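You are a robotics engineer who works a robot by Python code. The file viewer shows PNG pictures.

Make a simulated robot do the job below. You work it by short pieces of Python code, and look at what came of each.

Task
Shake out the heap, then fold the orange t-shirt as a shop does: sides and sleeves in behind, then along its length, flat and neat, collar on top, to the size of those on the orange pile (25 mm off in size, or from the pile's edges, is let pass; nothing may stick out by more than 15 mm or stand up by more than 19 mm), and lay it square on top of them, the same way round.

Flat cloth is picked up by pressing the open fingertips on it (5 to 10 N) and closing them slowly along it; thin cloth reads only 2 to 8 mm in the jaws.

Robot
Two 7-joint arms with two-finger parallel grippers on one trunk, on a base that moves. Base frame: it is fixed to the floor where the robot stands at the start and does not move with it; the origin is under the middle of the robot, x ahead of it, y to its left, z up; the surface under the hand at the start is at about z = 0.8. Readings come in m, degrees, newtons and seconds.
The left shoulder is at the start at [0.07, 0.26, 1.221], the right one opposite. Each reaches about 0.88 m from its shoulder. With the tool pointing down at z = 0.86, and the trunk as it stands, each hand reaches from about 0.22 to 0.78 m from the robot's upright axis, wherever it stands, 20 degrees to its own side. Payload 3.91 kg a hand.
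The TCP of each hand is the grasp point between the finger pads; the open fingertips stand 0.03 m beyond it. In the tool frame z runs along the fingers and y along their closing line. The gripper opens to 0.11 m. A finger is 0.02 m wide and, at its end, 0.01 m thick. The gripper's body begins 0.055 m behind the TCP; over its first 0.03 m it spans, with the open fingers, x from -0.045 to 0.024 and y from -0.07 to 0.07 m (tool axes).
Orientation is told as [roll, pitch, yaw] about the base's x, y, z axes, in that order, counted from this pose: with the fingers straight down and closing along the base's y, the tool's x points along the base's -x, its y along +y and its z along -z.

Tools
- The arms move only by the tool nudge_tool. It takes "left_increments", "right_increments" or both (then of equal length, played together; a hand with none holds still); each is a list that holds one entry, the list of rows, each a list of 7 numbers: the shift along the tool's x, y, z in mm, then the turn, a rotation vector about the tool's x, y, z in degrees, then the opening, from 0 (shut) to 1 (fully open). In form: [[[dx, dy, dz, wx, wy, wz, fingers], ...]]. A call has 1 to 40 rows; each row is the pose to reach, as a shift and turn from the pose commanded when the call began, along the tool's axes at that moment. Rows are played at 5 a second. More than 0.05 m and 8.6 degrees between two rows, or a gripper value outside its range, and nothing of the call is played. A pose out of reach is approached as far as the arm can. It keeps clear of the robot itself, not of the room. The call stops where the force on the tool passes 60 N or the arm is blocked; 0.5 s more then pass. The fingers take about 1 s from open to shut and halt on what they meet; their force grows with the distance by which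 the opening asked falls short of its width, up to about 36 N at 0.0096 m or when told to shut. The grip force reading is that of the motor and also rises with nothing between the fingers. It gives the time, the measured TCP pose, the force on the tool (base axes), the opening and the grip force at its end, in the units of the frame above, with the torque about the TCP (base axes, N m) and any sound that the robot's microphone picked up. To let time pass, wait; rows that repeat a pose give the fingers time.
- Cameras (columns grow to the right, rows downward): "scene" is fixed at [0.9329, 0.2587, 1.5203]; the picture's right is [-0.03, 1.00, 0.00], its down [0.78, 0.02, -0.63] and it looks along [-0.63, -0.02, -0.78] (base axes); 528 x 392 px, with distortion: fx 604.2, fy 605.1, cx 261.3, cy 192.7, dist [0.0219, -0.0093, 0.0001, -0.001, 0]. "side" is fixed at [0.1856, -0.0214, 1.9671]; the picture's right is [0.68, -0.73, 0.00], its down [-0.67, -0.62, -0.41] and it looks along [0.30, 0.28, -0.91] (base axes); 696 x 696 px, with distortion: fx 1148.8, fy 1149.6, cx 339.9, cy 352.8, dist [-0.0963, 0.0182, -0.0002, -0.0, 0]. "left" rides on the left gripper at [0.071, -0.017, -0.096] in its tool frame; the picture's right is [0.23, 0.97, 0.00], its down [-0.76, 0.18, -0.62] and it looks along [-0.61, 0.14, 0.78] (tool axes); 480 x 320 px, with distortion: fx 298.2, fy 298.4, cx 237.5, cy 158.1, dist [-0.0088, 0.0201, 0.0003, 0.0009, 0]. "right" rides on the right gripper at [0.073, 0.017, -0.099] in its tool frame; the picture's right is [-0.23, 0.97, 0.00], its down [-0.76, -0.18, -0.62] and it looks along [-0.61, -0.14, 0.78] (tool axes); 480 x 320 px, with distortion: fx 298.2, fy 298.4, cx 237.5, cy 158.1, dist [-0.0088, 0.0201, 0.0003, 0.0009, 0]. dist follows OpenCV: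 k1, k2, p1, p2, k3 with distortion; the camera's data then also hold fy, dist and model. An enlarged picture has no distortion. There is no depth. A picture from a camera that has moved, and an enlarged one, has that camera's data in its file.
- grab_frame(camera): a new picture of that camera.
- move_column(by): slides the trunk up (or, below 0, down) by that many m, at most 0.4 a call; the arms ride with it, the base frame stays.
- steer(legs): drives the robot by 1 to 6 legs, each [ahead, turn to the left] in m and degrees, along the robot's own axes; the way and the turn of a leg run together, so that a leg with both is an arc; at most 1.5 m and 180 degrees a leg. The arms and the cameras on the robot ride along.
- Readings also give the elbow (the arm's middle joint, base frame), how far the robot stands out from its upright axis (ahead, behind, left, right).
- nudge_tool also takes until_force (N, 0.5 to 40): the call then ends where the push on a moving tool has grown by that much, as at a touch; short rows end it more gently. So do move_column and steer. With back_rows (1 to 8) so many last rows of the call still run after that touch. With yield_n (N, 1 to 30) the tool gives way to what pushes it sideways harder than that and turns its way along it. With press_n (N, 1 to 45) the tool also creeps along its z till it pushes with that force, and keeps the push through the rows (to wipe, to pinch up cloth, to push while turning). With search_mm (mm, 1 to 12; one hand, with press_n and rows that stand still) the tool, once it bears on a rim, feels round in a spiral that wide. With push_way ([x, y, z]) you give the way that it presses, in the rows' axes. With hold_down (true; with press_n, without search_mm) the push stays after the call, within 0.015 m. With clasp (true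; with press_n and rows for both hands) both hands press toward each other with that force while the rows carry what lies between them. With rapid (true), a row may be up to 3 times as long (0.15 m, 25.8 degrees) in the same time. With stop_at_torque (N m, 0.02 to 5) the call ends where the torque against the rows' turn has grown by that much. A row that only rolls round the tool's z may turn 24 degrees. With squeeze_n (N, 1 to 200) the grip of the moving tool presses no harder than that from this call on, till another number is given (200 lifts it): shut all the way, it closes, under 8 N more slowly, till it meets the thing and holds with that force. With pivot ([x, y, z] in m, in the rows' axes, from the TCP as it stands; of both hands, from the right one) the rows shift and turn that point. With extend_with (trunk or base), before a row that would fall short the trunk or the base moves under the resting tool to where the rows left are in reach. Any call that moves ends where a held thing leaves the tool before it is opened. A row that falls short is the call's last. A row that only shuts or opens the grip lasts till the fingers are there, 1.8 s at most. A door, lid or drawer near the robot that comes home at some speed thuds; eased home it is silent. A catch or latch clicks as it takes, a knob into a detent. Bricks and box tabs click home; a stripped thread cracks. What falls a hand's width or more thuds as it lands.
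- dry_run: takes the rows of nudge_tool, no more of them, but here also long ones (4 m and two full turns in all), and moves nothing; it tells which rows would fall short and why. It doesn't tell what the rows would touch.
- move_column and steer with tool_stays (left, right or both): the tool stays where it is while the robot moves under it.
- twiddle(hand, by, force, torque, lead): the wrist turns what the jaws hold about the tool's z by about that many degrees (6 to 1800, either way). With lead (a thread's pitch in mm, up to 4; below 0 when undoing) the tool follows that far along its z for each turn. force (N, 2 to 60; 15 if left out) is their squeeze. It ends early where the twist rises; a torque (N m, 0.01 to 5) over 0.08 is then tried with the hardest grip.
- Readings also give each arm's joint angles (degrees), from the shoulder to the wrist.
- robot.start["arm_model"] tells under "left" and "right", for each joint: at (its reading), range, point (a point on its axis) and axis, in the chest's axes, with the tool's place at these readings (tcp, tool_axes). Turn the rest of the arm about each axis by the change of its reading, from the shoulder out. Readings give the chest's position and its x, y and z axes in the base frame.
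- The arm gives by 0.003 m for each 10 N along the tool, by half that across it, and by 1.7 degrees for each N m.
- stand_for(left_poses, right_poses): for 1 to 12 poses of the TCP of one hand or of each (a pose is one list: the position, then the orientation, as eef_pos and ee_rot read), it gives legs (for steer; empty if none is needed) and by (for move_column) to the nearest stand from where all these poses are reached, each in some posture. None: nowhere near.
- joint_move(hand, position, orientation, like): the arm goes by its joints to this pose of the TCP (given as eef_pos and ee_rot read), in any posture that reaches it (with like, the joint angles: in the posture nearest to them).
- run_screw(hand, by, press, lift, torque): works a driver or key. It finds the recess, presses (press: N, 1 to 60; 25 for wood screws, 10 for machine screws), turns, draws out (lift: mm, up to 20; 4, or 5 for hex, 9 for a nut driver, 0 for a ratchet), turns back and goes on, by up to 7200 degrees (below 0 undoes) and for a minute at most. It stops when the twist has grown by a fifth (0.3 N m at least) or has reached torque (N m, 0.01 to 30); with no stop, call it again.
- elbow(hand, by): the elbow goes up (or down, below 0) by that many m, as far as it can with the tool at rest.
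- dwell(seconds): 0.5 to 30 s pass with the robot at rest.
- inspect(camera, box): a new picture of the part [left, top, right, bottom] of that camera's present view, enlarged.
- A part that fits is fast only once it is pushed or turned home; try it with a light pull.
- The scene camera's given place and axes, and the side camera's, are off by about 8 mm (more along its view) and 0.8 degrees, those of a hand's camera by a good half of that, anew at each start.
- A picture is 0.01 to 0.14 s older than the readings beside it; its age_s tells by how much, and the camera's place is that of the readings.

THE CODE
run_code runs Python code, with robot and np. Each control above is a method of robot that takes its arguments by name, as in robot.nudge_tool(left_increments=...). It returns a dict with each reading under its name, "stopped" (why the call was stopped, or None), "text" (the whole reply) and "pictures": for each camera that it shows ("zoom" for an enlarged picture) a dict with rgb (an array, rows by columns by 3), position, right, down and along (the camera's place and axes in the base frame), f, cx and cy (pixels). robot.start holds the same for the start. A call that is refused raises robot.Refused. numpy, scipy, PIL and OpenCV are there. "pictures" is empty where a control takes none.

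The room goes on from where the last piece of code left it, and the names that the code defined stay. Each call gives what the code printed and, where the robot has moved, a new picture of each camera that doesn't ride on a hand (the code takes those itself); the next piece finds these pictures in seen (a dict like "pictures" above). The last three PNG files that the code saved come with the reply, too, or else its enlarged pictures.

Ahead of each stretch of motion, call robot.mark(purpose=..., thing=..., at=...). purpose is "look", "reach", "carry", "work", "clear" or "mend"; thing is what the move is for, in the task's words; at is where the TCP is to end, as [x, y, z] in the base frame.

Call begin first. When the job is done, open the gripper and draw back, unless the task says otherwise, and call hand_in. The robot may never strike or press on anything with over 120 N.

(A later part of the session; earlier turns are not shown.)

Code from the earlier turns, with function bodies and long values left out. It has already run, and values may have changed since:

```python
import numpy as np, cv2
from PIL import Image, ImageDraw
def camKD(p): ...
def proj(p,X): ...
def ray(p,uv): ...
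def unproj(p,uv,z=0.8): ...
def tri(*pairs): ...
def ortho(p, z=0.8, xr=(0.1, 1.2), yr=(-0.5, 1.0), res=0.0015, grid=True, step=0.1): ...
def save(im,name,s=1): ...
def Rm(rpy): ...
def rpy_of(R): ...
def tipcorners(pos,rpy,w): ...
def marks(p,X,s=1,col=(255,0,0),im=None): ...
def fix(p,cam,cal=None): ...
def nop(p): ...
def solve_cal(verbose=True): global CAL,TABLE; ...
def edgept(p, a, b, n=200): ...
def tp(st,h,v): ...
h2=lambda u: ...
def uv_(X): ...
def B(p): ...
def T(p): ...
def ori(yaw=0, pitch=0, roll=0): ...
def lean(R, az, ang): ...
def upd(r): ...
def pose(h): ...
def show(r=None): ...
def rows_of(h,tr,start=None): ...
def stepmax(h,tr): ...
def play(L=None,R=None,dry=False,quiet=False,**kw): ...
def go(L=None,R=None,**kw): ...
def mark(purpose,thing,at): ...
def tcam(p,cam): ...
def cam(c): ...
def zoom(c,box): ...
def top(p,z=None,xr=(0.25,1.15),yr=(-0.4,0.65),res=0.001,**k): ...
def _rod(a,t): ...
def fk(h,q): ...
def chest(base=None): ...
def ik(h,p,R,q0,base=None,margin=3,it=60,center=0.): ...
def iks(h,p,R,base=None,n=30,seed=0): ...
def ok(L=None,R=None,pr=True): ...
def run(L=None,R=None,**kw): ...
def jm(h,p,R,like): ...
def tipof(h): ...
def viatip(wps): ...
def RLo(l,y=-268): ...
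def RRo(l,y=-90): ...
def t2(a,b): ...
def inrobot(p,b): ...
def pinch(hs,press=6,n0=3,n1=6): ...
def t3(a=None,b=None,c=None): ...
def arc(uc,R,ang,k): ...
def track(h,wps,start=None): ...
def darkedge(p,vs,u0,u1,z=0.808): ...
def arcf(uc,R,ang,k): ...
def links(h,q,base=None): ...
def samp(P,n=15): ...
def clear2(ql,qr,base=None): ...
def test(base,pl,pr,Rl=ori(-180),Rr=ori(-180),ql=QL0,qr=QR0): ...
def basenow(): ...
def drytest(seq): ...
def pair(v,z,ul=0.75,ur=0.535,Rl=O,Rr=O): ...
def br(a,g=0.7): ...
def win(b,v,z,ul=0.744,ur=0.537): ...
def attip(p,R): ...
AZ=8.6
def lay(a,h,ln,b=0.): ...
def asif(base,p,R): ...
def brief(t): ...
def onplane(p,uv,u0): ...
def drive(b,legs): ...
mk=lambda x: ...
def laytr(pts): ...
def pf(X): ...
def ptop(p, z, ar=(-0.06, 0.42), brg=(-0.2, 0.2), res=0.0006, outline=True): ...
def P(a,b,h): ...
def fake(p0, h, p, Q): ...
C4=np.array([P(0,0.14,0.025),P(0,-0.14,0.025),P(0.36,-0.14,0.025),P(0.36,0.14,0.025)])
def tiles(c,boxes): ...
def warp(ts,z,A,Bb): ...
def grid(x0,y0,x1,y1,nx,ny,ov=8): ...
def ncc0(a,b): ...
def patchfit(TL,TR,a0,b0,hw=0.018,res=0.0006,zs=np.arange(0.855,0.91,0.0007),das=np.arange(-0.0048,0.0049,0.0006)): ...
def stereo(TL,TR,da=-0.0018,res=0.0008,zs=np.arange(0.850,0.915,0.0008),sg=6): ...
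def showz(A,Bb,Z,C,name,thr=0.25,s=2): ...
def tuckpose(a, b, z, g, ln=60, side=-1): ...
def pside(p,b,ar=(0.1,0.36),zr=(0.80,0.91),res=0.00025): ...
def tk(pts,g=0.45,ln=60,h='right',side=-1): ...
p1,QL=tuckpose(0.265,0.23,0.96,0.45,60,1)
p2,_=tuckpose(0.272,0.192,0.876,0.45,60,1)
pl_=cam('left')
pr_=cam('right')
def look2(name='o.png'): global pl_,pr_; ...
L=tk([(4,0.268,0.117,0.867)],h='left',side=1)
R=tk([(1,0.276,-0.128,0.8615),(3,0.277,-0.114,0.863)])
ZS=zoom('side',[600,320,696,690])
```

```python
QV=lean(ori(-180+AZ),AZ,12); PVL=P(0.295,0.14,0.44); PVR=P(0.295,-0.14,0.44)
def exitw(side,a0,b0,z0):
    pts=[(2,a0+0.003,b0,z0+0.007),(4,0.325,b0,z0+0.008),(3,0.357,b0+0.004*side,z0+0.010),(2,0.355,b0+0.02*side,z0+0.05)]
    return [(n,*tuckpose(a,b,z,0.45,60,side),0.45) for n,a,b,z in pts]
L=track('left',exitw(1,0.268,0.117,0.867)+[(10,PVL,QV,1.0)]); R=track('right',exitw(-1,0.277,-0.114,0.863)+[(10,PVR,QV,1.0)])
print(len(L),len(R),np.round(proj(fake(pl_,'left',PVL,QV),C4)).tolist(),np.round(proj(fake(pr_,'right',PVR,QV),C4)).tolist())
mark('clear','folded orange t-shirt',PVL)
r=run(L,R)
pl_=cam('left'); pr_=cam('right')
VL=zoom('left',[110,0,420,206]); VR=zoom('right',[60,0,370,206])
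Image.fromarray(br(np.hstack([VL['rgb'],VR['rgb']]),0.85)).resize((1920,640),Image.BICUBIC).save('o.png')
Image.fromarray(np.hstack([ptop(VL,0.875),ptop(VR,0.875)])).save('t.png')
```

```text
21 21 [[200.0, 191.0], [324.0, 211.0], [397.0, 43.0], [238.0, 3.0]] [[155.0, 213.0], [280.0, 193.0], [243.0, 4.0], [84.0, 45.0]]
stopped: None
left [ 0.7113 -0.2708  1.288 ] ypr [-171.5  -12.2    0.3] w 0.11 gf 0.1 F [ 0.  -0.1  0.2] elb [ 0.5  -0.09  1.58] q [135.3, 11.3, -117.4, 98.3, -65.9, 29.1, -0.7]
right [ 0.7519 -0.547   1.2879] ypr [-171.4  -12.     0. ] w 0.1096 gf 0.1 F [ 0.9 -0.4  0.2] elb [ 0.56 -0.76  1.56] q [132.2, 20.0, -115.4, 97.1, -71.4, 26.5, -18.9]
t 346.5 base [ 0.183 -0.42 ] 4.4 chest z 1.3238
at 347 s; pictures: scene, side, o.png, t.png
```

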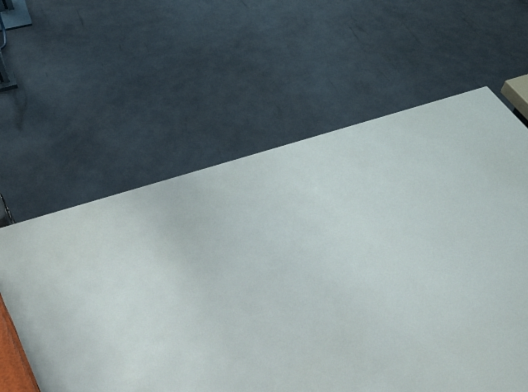

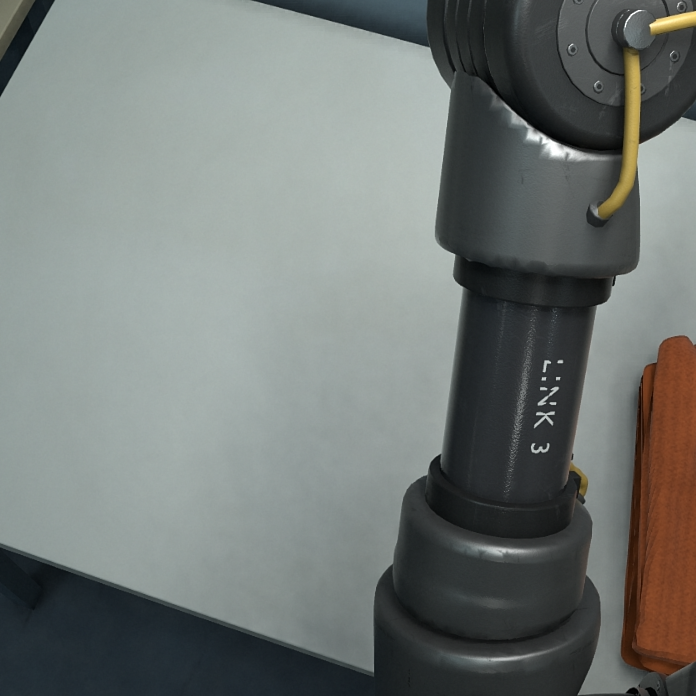

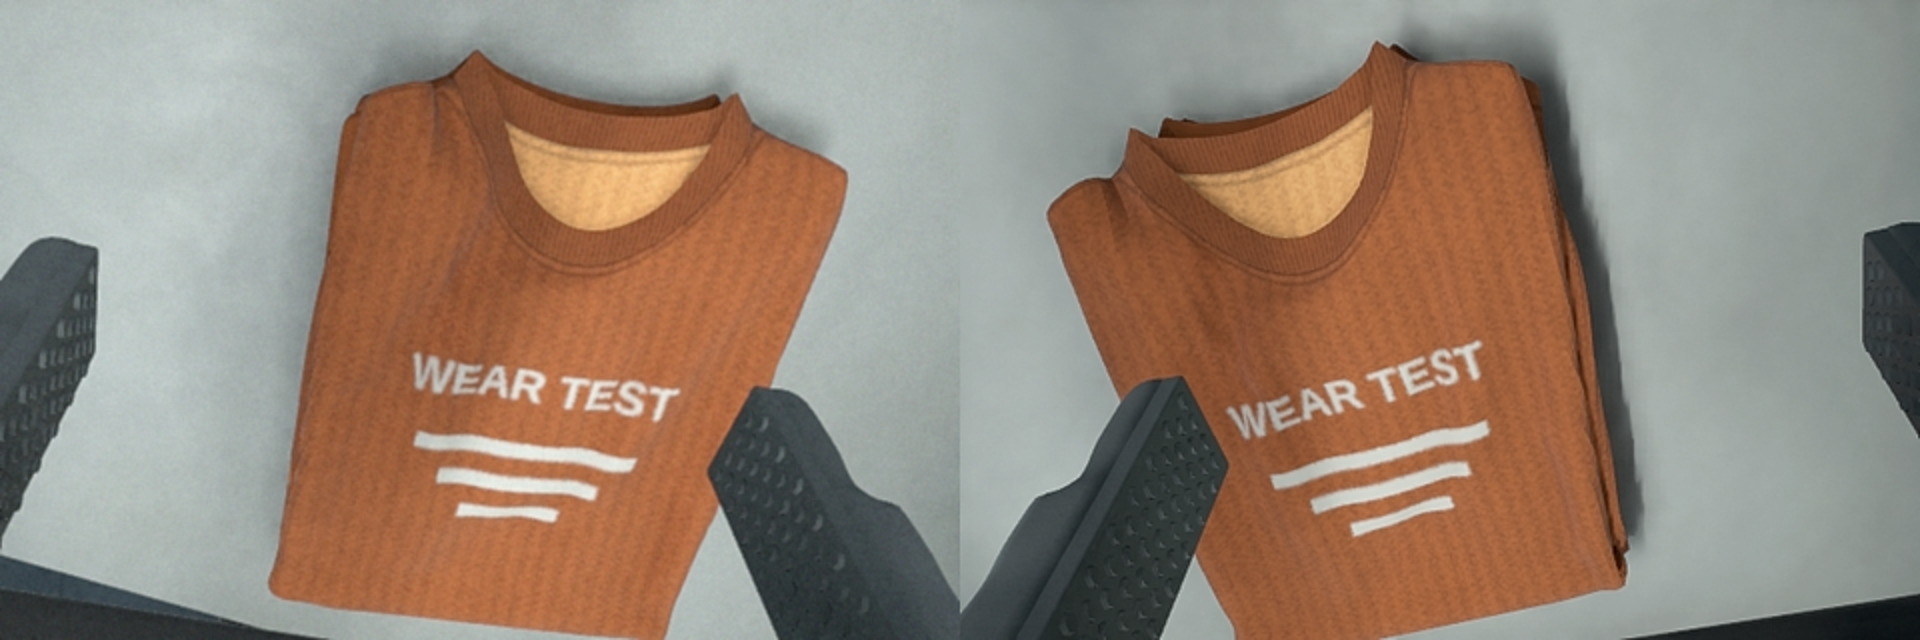

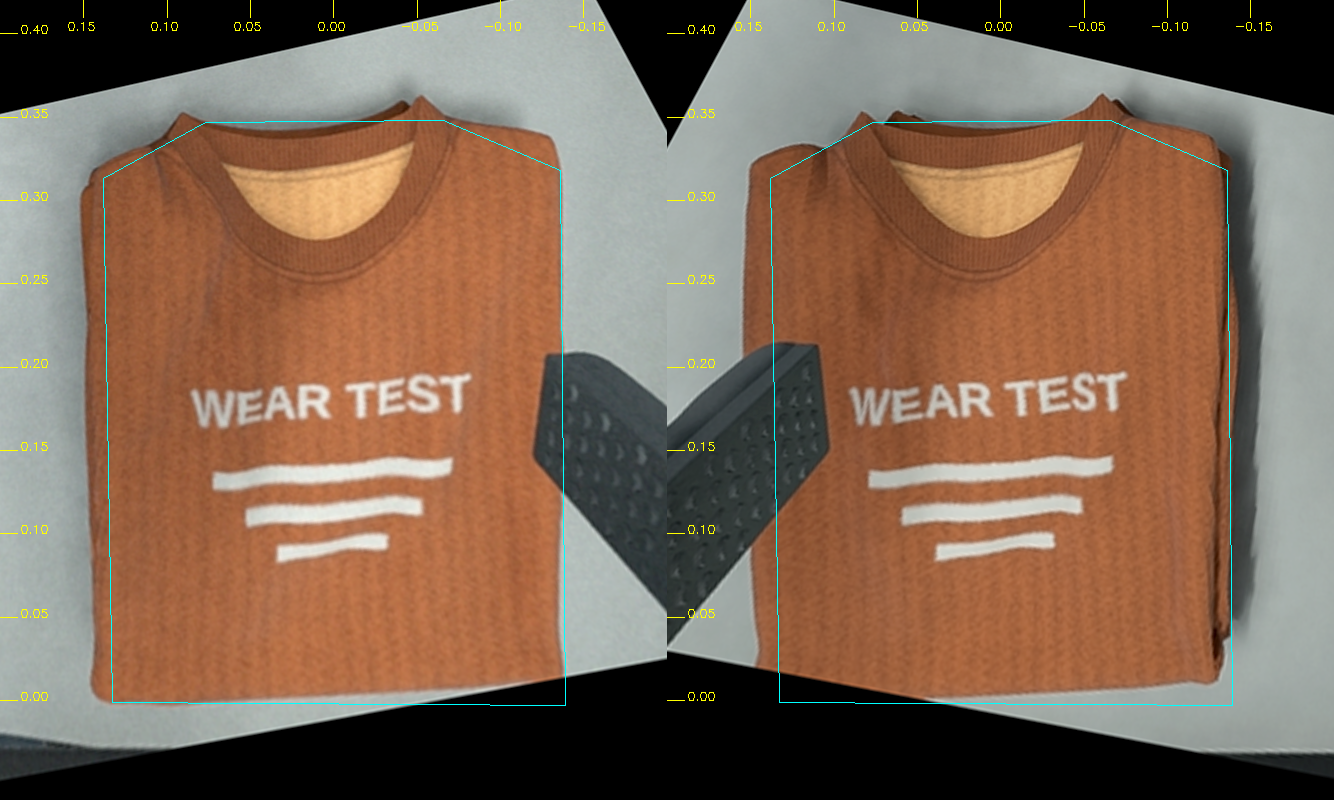

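```python
TL=tiles('left',grid(190,5,392,215,2,2)); TR=tiles('right',grid(80,5,292,215,2,2))
for a0 in (0.24,0.183,0.115):
    print(a0,[tuple(float(v) for v in patchfit(TL,TR,a0,b0)) for b0 in (0.06,0.0,-0.06)])
```

```text
0.24 [(0.63, 0.8802, 0.0012), (0.86, 0.8907, 0.0006), (0.76, 0.883, 0.0012)]
0.183 [(0.85, 0.8872, 0.0012), (0.86, 0.8816, 0.0012), (0.86, 0.8851, 0.0012)]
0.115 [(0.95, 0.8865, 0.0006), (0.98, 0.8823, 0.0006), (0.82, 0.8809, 0.0006)]
at 347 s; pictures: 601_zoom.png, 602_zoom.png, 603_zoom.png
```

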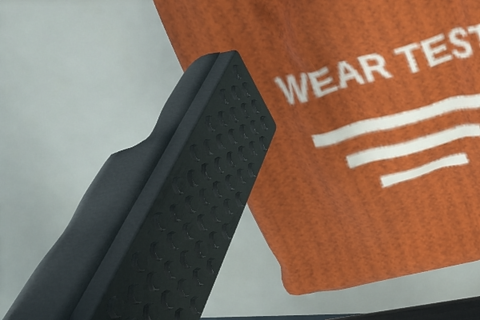

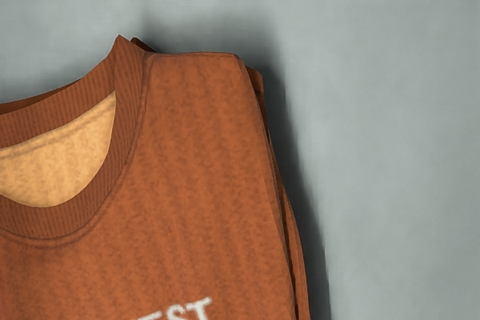

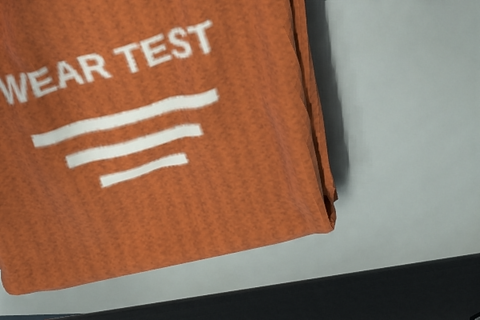

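```python
A_,B_,Z_,C_=stereo(TL,TR,da=0.001,zs=np.arange(0.850,0.925,0.0008)); showz(A_,B_,Z_,C_,'t.png')
m=(C_>0.4)&(abs(B_[None]-0.005)<0.135)&(A_[:,None]>0.01)&(A_[:,None]<0.33)
print(np.percentile(Z_[m],[5,25,50,75,90,95,99]).round(4))
```

```text
[0.8692 0.8788 0.882  0.8868 0.8908 0.8948 0.8996]
at 347 s; pictures: t.png
```

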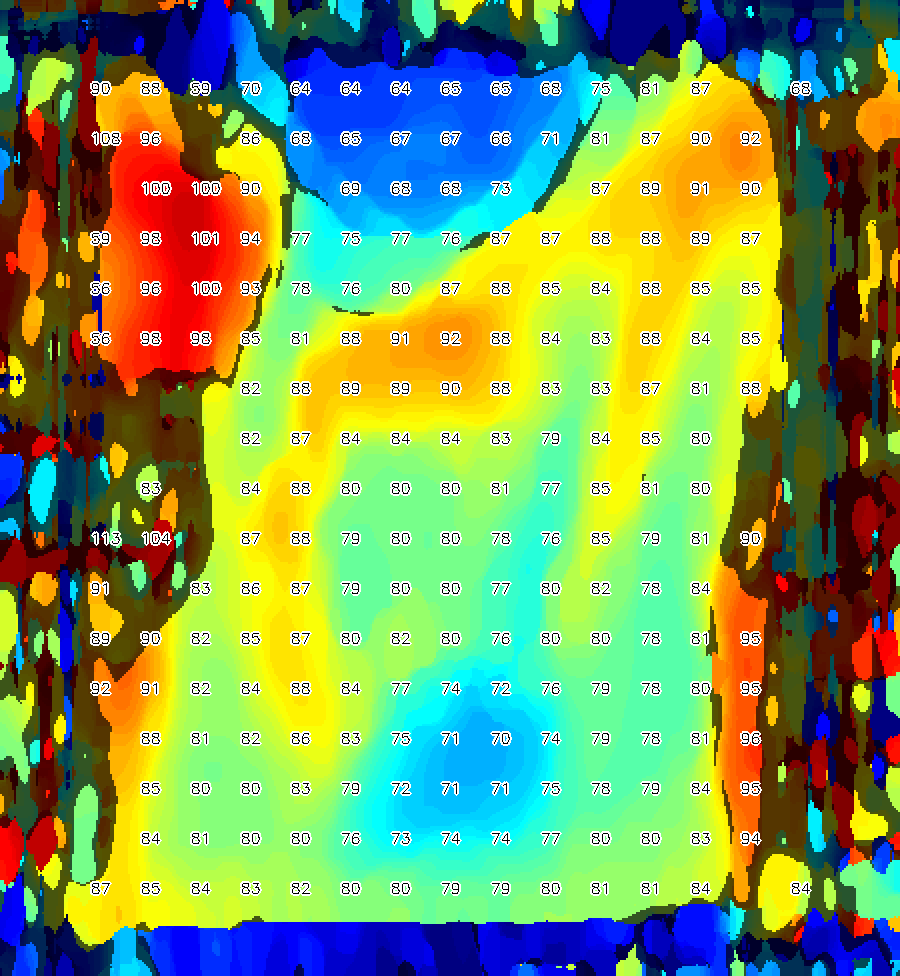

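```python
QP=ori(-180+AZ)
def pt(a,b,z,Q=None):
    X=P(a,b,0); X[2]=z; return attip(X,QP if Q is None else Q)
mark('work','left shoulder of the orange t-shirt, pat flat',pt(0.28,0.108,0.872))
L=track('left',[(9,pt(0.283,0.110,0.93),QP,0.15),(2,pt(0.283,0.108,0.903),QP,0.15)])
r=run(L,None)
pl_=cam('left'); save(br(pl_['rgb'],0.8),'l.png',2)
L=track('left',[(6,pt(0.283,0.108,0.862),QP,0.15)])
r=run(L,None,until_force=3.5); print(pf(tipof('left')),tipof('left'))
pl_=cam('left'); save(br(pl_['rgb'],0.8),'r.png',2)
a=zoom('right',[70,30,190,130]); save(br(a['rgb'],0.8),'z1.png',1.5)
```

```text
stopped: None
left [ 0.7048 -0.3031  0.9328] ypr [-171.4   -0.     0.2] w 0.0167 gf 0.1 F [ 0.1 -0.4 -0.3] elb [ 0.61 -0.14  1.34] q [95.0, 2.2, -129.2, 84.8, -51.3, 8.2, -2.2]
right [ 0.7517 -0.5468  1.288 ] ypr [-171.4  -12.1    0. ] w 0.1096 gf 0.1 F [ 1.1 -0.3  0.4] elb [ 0.56 -0.76  1.56] q [132.1, 20.0, -115.4, 97.1, -71.3, 26.3, -18.8]
t 350.2 base [ 0.183 -0.42 ] 4.4 chest z 1.325
stopped: stopped in row 6 (left hand): the force on the tool changed by as much as was asked; the commanded pose now lies on the row's line, as far along as the tool got
left [ 0.7052 -0.3036  0.9007] ypr [-171.4    0.2   -0.2] w 0.0167 gf 0.1 F [-0.3 -0.1  1.6] elb [ 0.61 -0.14  1.3 ] q [89.4, 2.2, -126.6, 80.1, -53.9, 5.5, -6.1]
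right [ 0.7521 -0.5467  1.2877] ypr [-171.4  -12.     0. ] w 0.1096 gf 0.1 F [ 1.2 -0.5  0.3] elb [ 0.56 -0.76  1.56] q [132.1, 20.0, -115.4, 97.1, -71.3, 26.4, -18.9]
t 352.4 base [ 0.183 -0.42 ] 4.4 chest z 1.3246
[[0.2834 0.1083 0.0227]] [ 0.70503519 -0.30349123  0.87070037]
at 352 s; pictures: scene, side, l.png, r.png, z1.png
```

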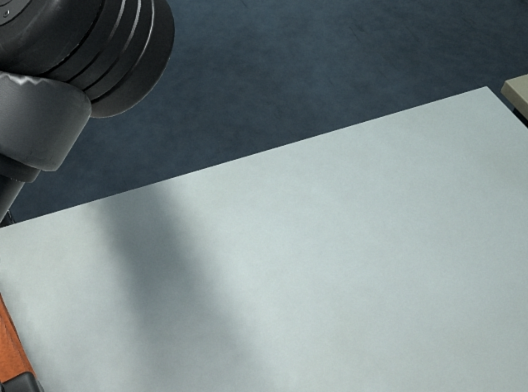

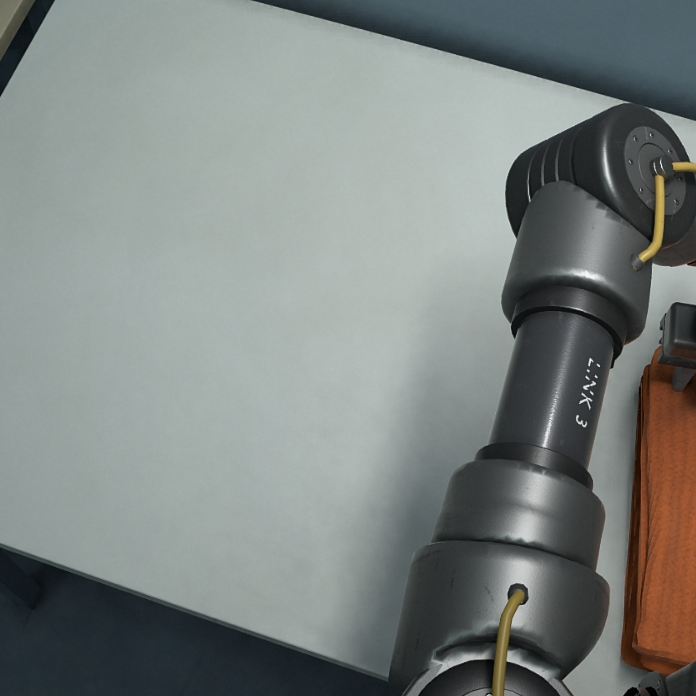

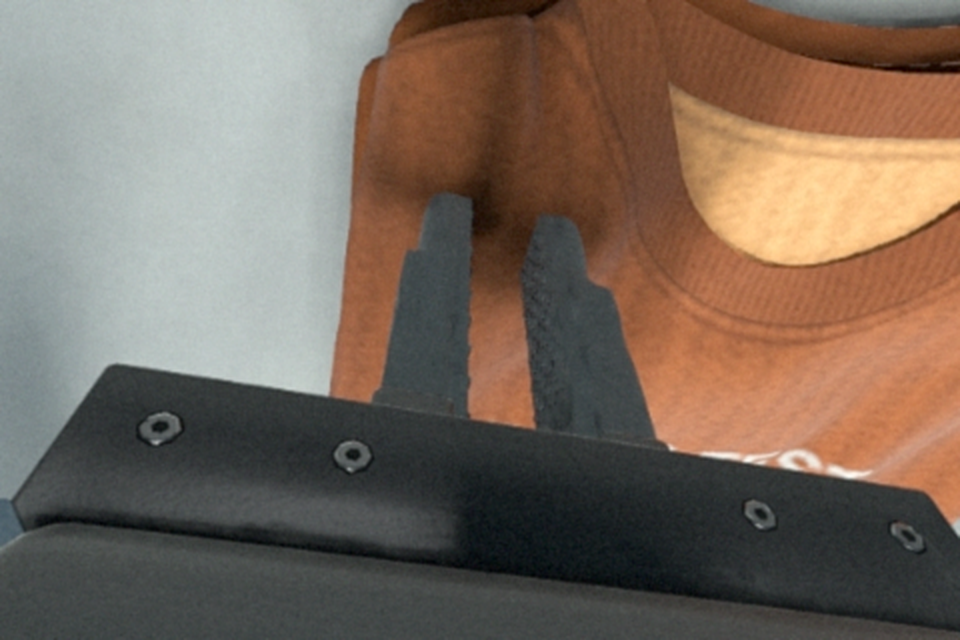

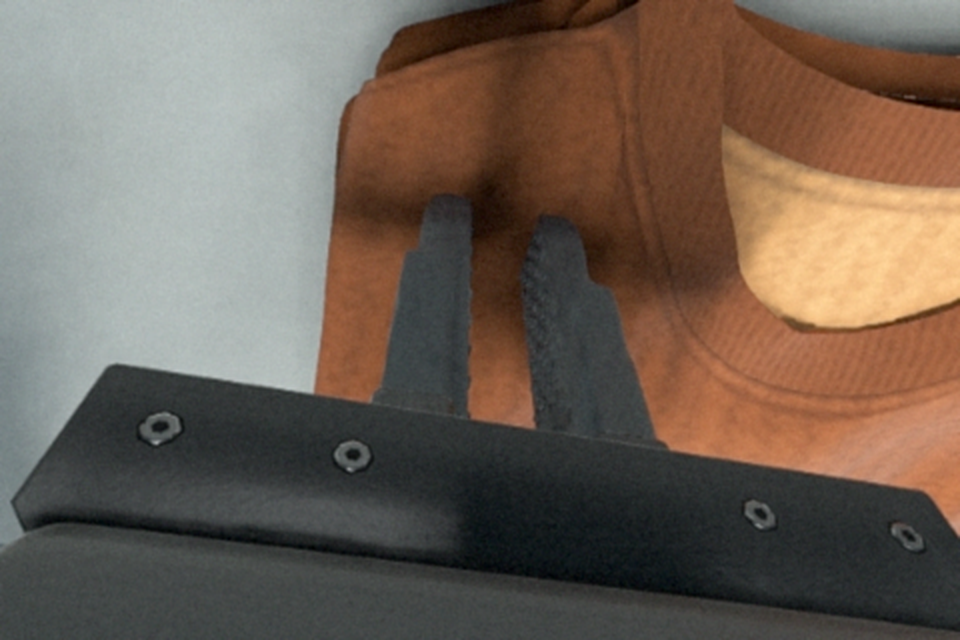

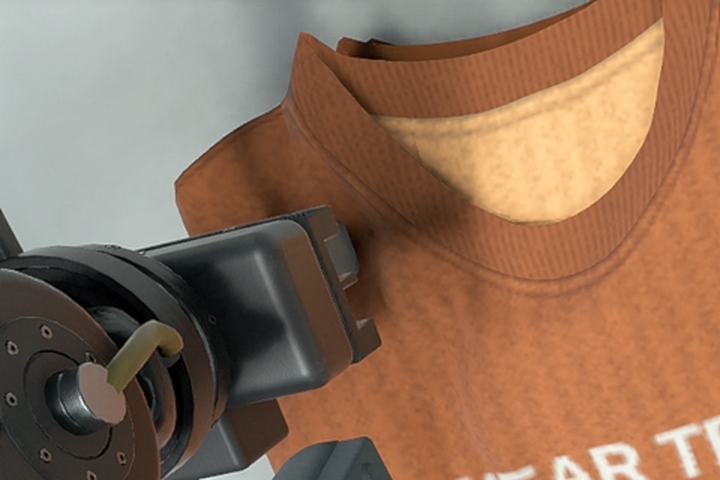

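```python
L=track('left',[(2,pt(0.278,0.109,0.905),QP,0.15),(2,pt(0.222,0.114,0.905),QP,0.15),(5,pt(0.218,0.114,0.870),QP,0.15)])
r=run(L,None,until_force=4); print(tipof('left'))
L=track('left',[(2,pt(0.22,0.115,0.92),QP,0.3),(9,PVL,QV,1.0)])
mark('clear','folded orange t-shirt',PVL)
r=run(L,None)
def measure():
    global VL,VR,TL,TR,A_,B_,Z_,C_
    VL=zoom('left',[110,0,420,215]); VR=zoom('right',[60,0,370,215])
    Image.fromarray(np.hstack([ptop(VL,0.875),ptop(VR,0.875)])).save('o.png')
    TL=tiles('left',grid(190,5,392,215,2,2)); TR=tiles('right',grid(80,5,292,215,2,2))
    da=np.median([patchfit(TL,TR,a0,b0)[2] for a0,b0 in((0.24,0),(0.183,0.06),(0.183,0),(0.183,-0.06),(0.115,0))]); print('da',da)
    A_,B_,Z_,C_=stereo(TL,TR,da=da,zs=np.arange(0.850,0.925,0.0008)); showz(A_,B_,Z_,C_,'t.png')
    m=(C_>0.4)&(abs(B_[None]-0.005)<0.135)&(A_[:,None]>0.01)&(A_[:,None]<0.33)
    print(np.percentile(Z_[m],[5,25,50,75,90,95,99]).round(4))
measure()
```

```text
stopped: None
left [ 0.6393 -0.308   0.9003] ypr [-171.4    0.2   -0.2] w 0.0167 gf 0.1 F [0.  0.  1.7] elb [ 0.61 -0.12  1.3 ] q [89.4, 4.7, -125.0, 95.7, -55.3, -3.7, 4.1]
right [ 0.7516 -0.5469  1.2881] ypr [-171.4  -12.1    0. ] w 0.1096 gf 0.1 F [ 1.  -0.4  0.4] elb [ 0.56 -0.76  1.56] q [132.2, 20.0, -115.4, 97.0, -71.4, 26.4, -18.9]
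t 358.0 base [ 0.183 -0.42 ] 4.4 chest z 1.324
[ 0.63914993 -0.30794238  0.87030037]
stopped: None
left [ 0.7098 -0.2692  1.2883] ypr [-171.2  -11.9    0. ] w 0.1096 gf 0.0 F [ 0.1 -0.2  0. ] elb [ 0.51 -0.08  1.58] q [133.7, 11.8, -114.9, 97.8, -69.1, 28.3, -1.6]
right [ 0.7517 -0.5468  1.2881] ypr [-171.4  -12.1    0. ] w 0.1096 gf 0.1 F [ 0.9 -0.3  0.4] elb [ 0.56 -0.76  1.56] q [132.1, 20.0, -115.4, 97.1, -71.3, 26.4, -18.8]
t 361.1 base [ 0.183 -0.42 ] 4.4 chest z 1.3247
da 0.0006
[0.8692 0.878  0.8812 0.8852 0.8876 0.8892 0.8932]
at 361 s; pictures: scene, side, o.png, t.png
```

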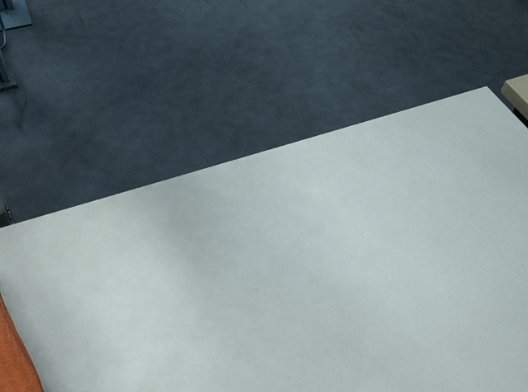

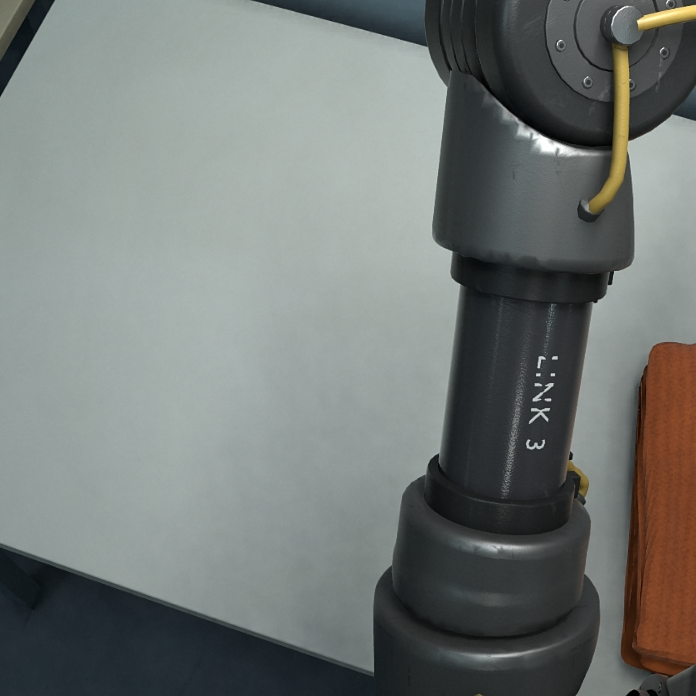

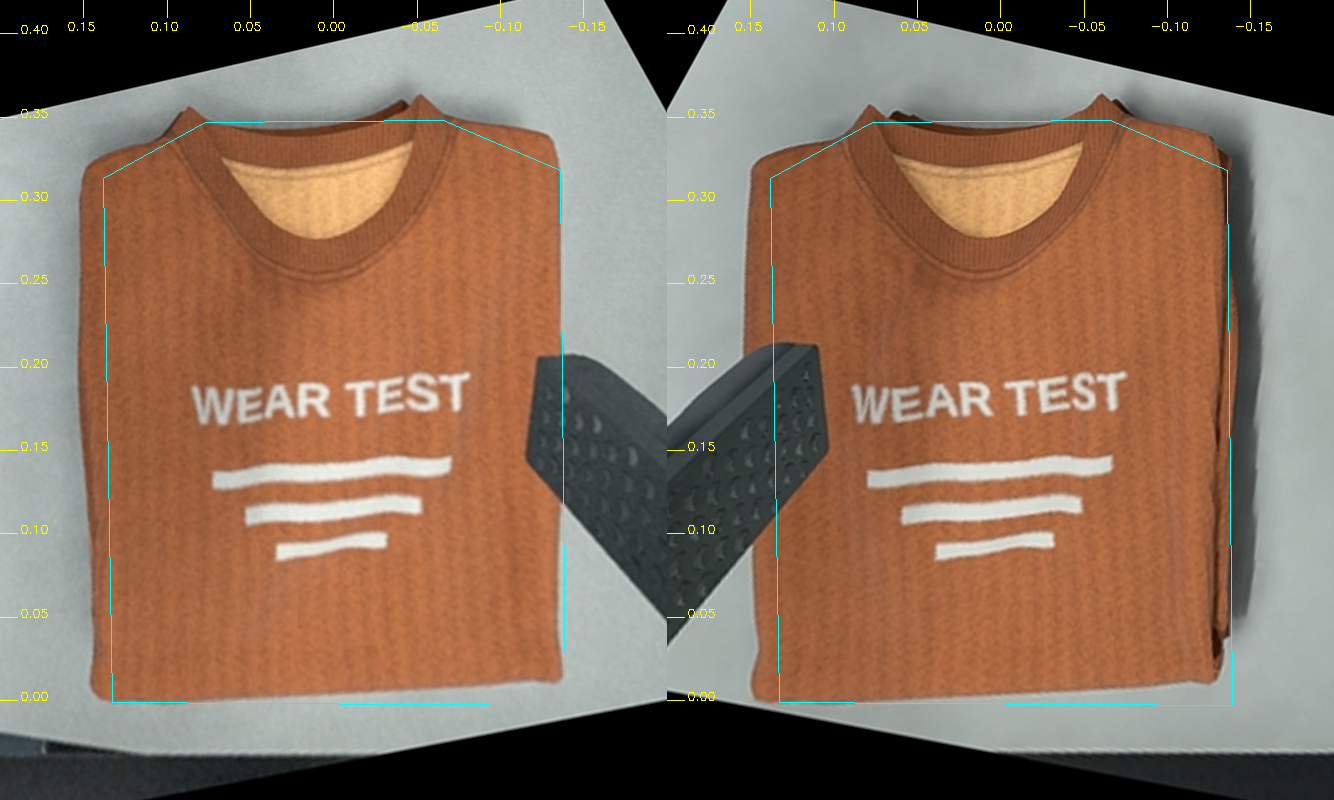

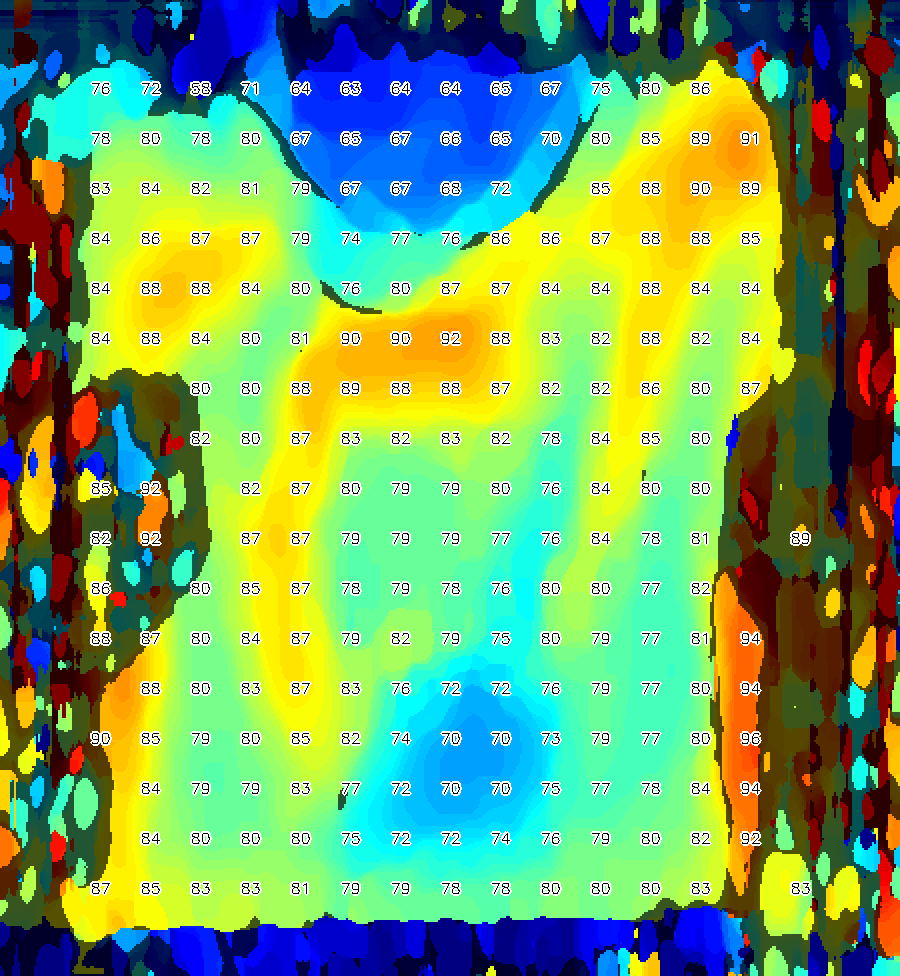

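```python
ZL1=zoom('left',[185,10,290,120]); ZL2=zoom('left',[175,105,280,215]); ZR1=zoom('right',[200,5,305,115]); ZR2=zoom('right',[205,100,310,210])
def both(ps,z,brg):
    ims=[ptop(p,z,ar=(-0.02,0.37),brg=brg,res=0.0004,outline=False) for p in ps]; im=np.where(ims[0].sum(2,keepdims=True)>60,ims[0],ims[1]).copy()
    for b in np.arange(brg[0],brg[1],0.01): x=int(round((brg[1]-b)/0.0004)); im[::6,x:x+1]=(0,255,255)
    return im
Image.fromarray(np.hstack([both([ZL1,ZL2],0.872,(0.10,0.18)),both([ZR1,ZR2],0.868,(-0.17,-0.09)),both([zoom('side',[600,320,696,510]),zoom('side',[600,500,696,690])],0.845,(0.10,0.18))])).resize((900,1462),Image.BICUBIC).save('t.png')
print(pf(ZL1['position']),pf(ZR1['position']))
```

```text
[[0.3463 0.1636 0.5588]] [[ 0.3468 -0.1567  0.5552]]
at 361 s; pictures: t.png
```

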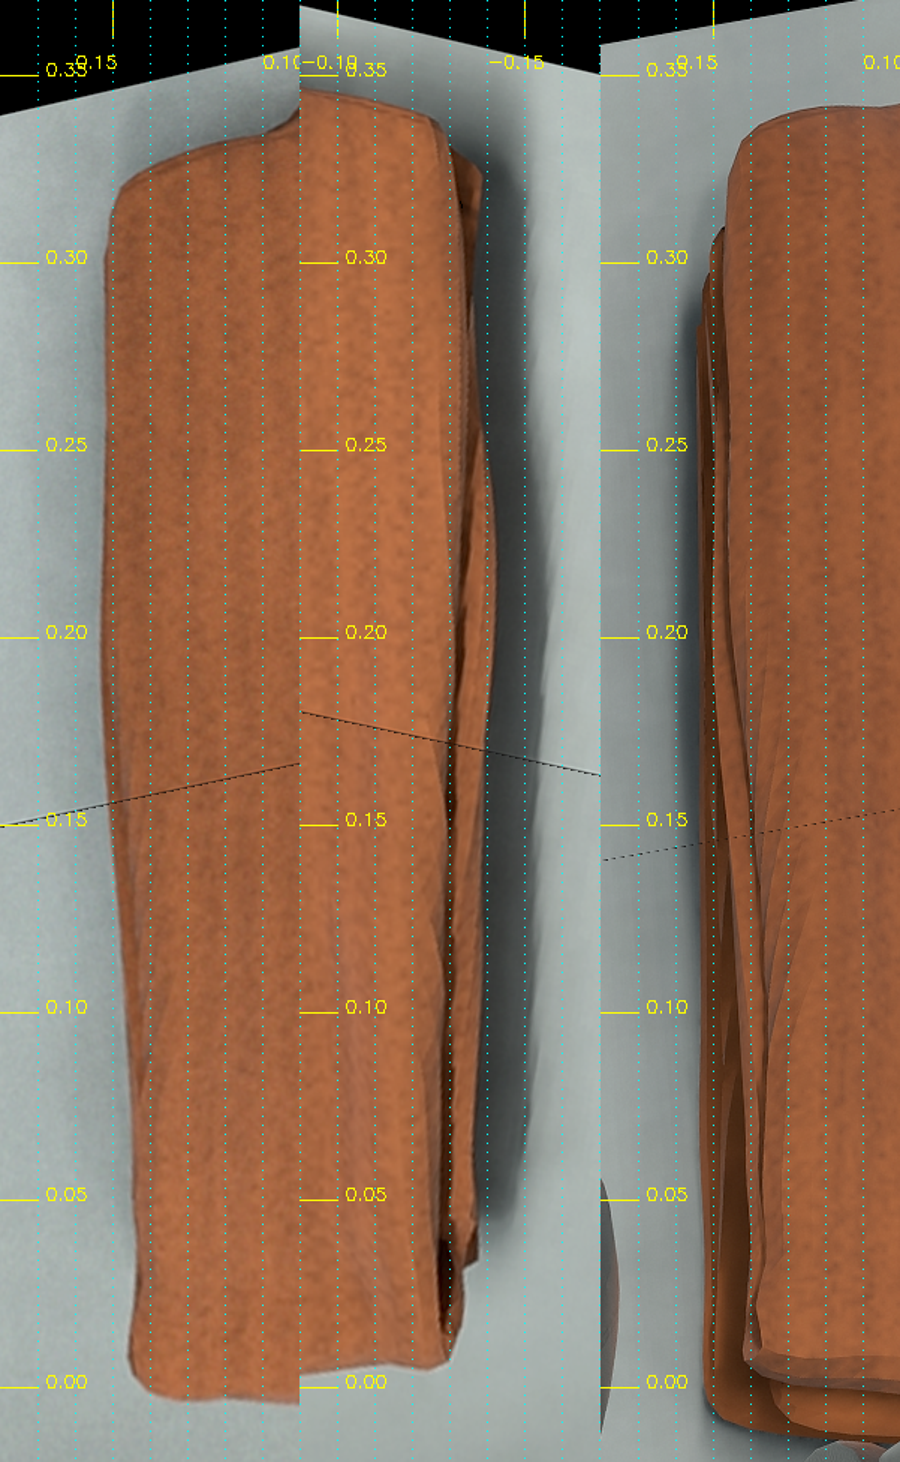

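```python
G=0.6
def tw(side,pts): return [(n,*tuckpose(a,b,z,G,45,side),G) for n,a,b,z in pts]
L=track('left',tw(1,[(9,0.215,0.185,0.93),(3,0.212,0.172,0.870)])); R=track('right',tw(-1,[(9,0.21,-0.18,0.925),(3,0.205,-0.162,0.862)]))
mark('mend','side folds of the orange t-shirt',L[-1][0])
r=run(L,R)
look2('z1.png')
L=track('left',tw(1,[(5,0.212,0.141,0.869)])); R=track('right',tw(-1,[(5,0.205,-0.128,0.862)]))
r=run(L,R,until_force=3.5)
look2()
ZS=zoom('side',[600,320,696,690]); Image.fromarray(ptop(ZS,0.87,brg=(0.06,0.2),res=0.0005)).save('t.png')
```

```text
stopped: None
left [ 0.6281 -0.2595  0.9193] ypr [-171.5   -0.4   45.3] w 0.0661 gf 0.0 F [-0.1 -0.9  0.4] elb [0.5  0.1  1.24] q [76.2, 41.6, -117.5, 106.2, -16.4, 2.3, -31.3]
right [ 0.6684 -0.5752  0.9121] ypr [-171.4   -0.   -45. ] w 0.0657 gf 0.1 F [ 1.  -0.1  0.7] elb [ 0.56 -0.9   1.25] q [77.7, 45.4, -117.9, 96.9, -22.1, 19.2, -42.6]
t 364.7 base [ 0.183 -0.42 ] 4.4 chest z 1.3243
stopped: None
left [ 0.6308 -0.2899  0.9193] ypr [-171.1    0.1   45. ] w 0.0661 gf 0.2 F [-0.1 -0.7  0.3] elb [0.52 0.08 1.23] q [75.5, 37.7, -116.0, 105.9, -17.2, -0.7, -28.2]
right [ 0.6618 -0.5412  0.9117] ypr [-171.3   -0.   -45. ] w 0.0657 gf 0.2 F [ 1.2 -0.8  0.6] elb [ 0.58 -0.89  1.24] q [76.5, 42.3, -116.3, 98.5, -22.1, 15.1, -40.0]
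t 366.5 base [ 0.183 -0.42 ] 4.4 chest z 1.3243
at 367 s; pictures: scene, side, z1.png, o.png, t.png
```

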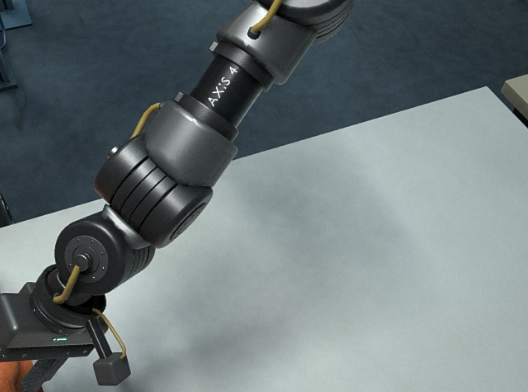

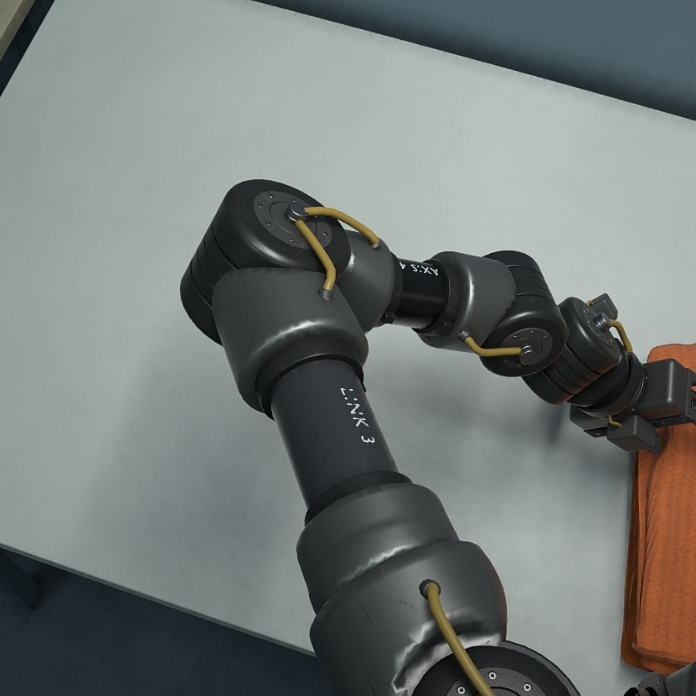

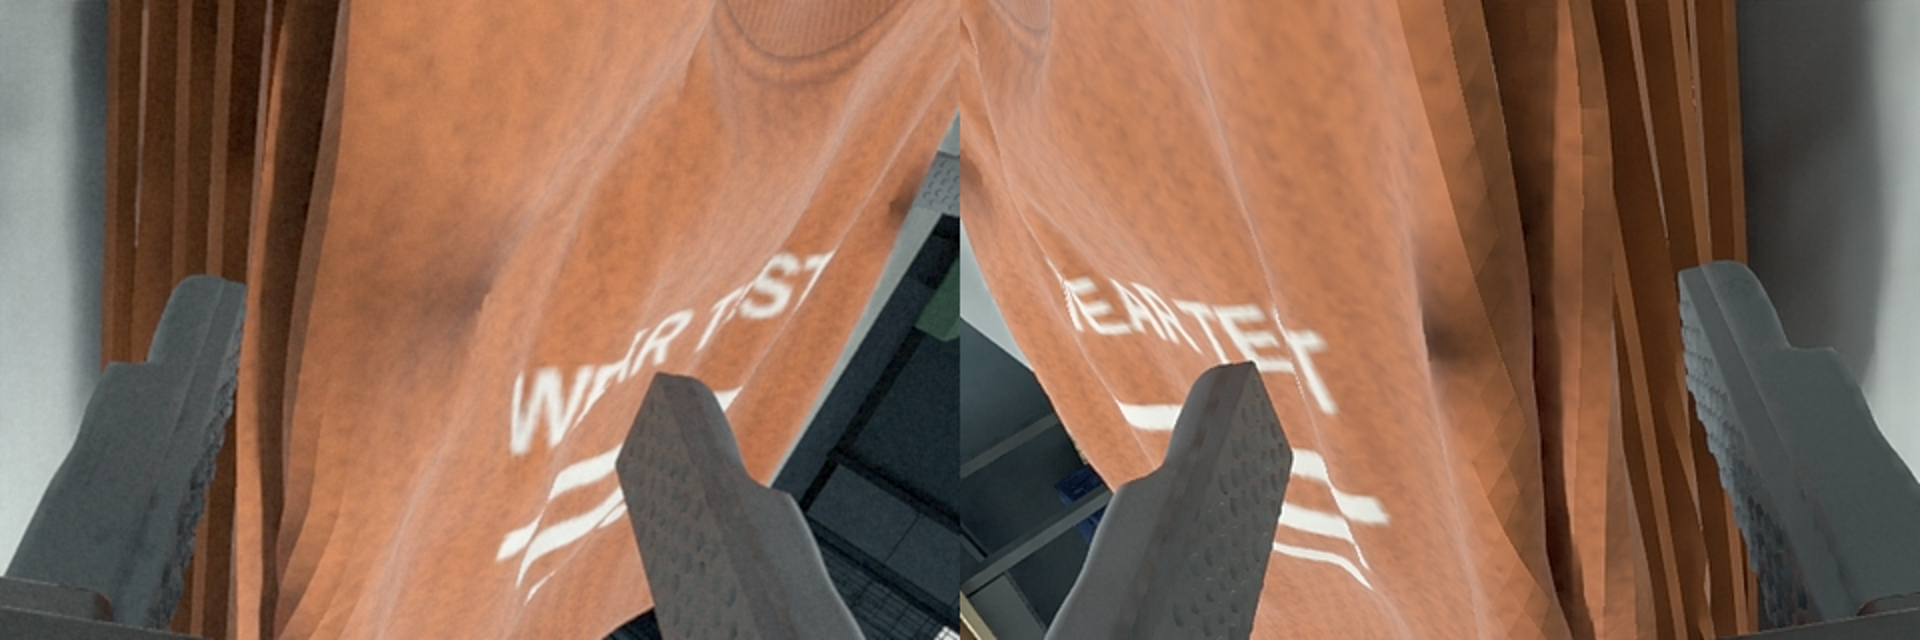

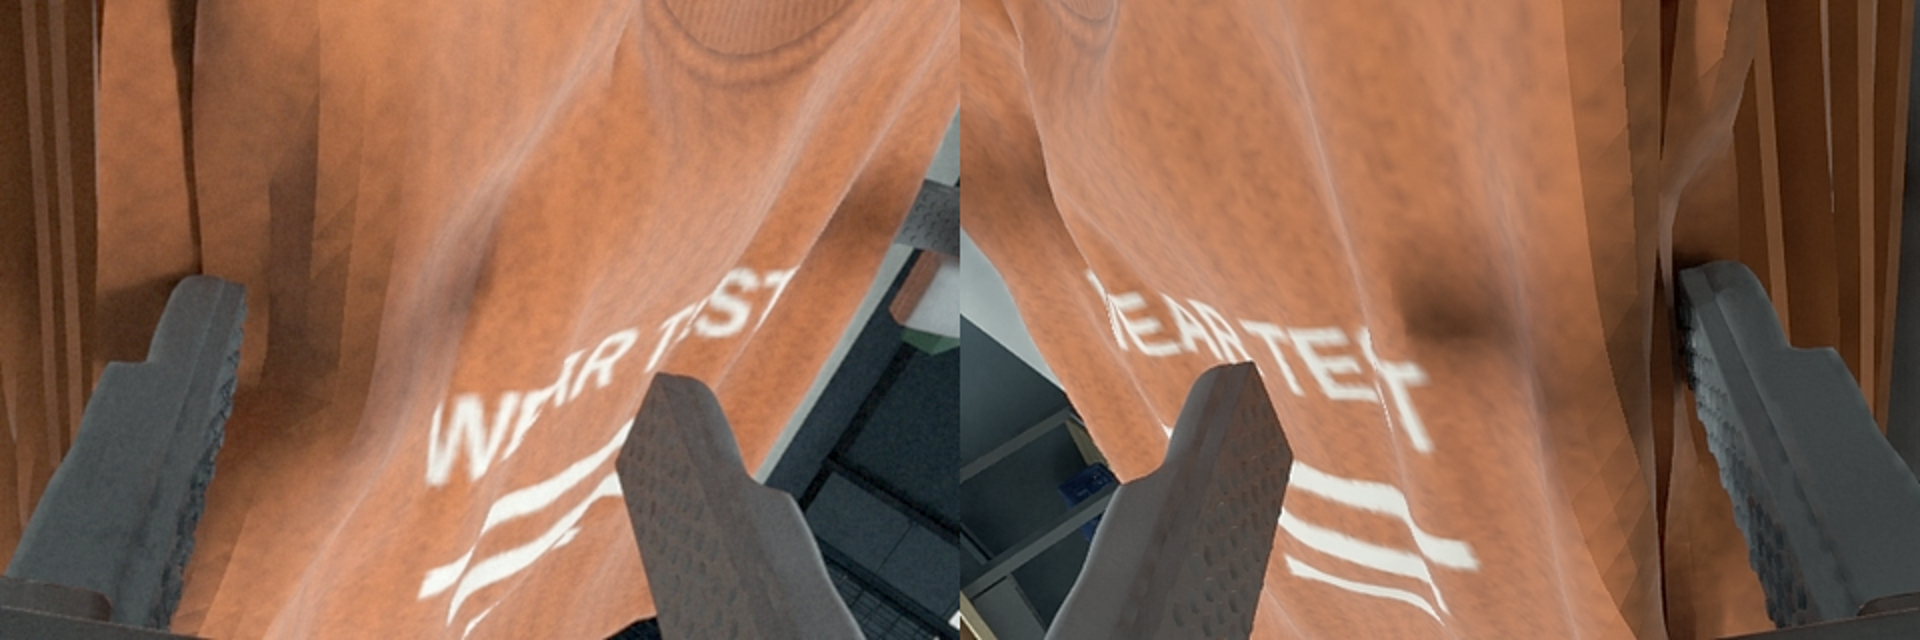

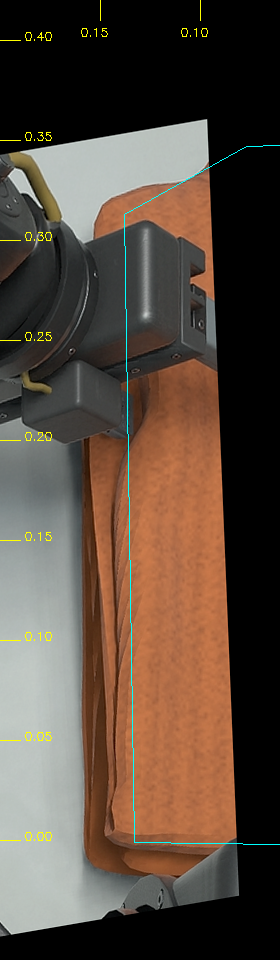

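```python
R=track('right',tw(-1,[(2,0.203,-0.152,0.866),(2,0.17,-0.15,0.90),(2,0.122,-0.119,0.905),(3,0.118,-0.119,0.876),(2,0.112,-0.119,0.905),(2,0.064,-0.119,0.905),(3,0.060,-0.119,0.876),(2,0.062,-0.122,0.915)])+[(11,PVR,QV,1.0)])
L=track('left',tw(1,[(2,0.212,0.168,0.873),(2,0.215,0.18,0.91)])+[(12,PVL,QV,1.0)])
mark('work','right side of the orange t-shirt, pat flat',tuckpose(0.06,-0.119,0.876,G,45)[0])
r=run(L,R)
measure()
```

```text
stopped: None
left [ 0.7122 -0.2709  1.2874] ypr [-171.7  -12.    -0.1] w 0.11 gf 0.0 F [ 0.2 -0.2  0.3] elb [ 0.51 -0.09  1.57] q [133.5, 11.4, -114.9, 97.3, -69.2, 28.3, -2.1]
right [ 0.7539 -0.5468  1.2879] ypr [-171.2  -11.7   -0.1] w 0.1096 gf 0.1 F [ 1.2 -0.1  0.5] elb [ 0.55 -0.75  1.57] q [133.6, 19.3, -118.5, 96.8, -68.6, 28.0, -18.9]
t 373.3 base [ 0.183 -0.42 ] 4.4 chest z 1.3243
da 0.0018
[0.87   0.8788 0.882  0.8868 0.8892 0.8908 0.8932]
at 373 s; pictures: scene, side, o.png, t.png
```

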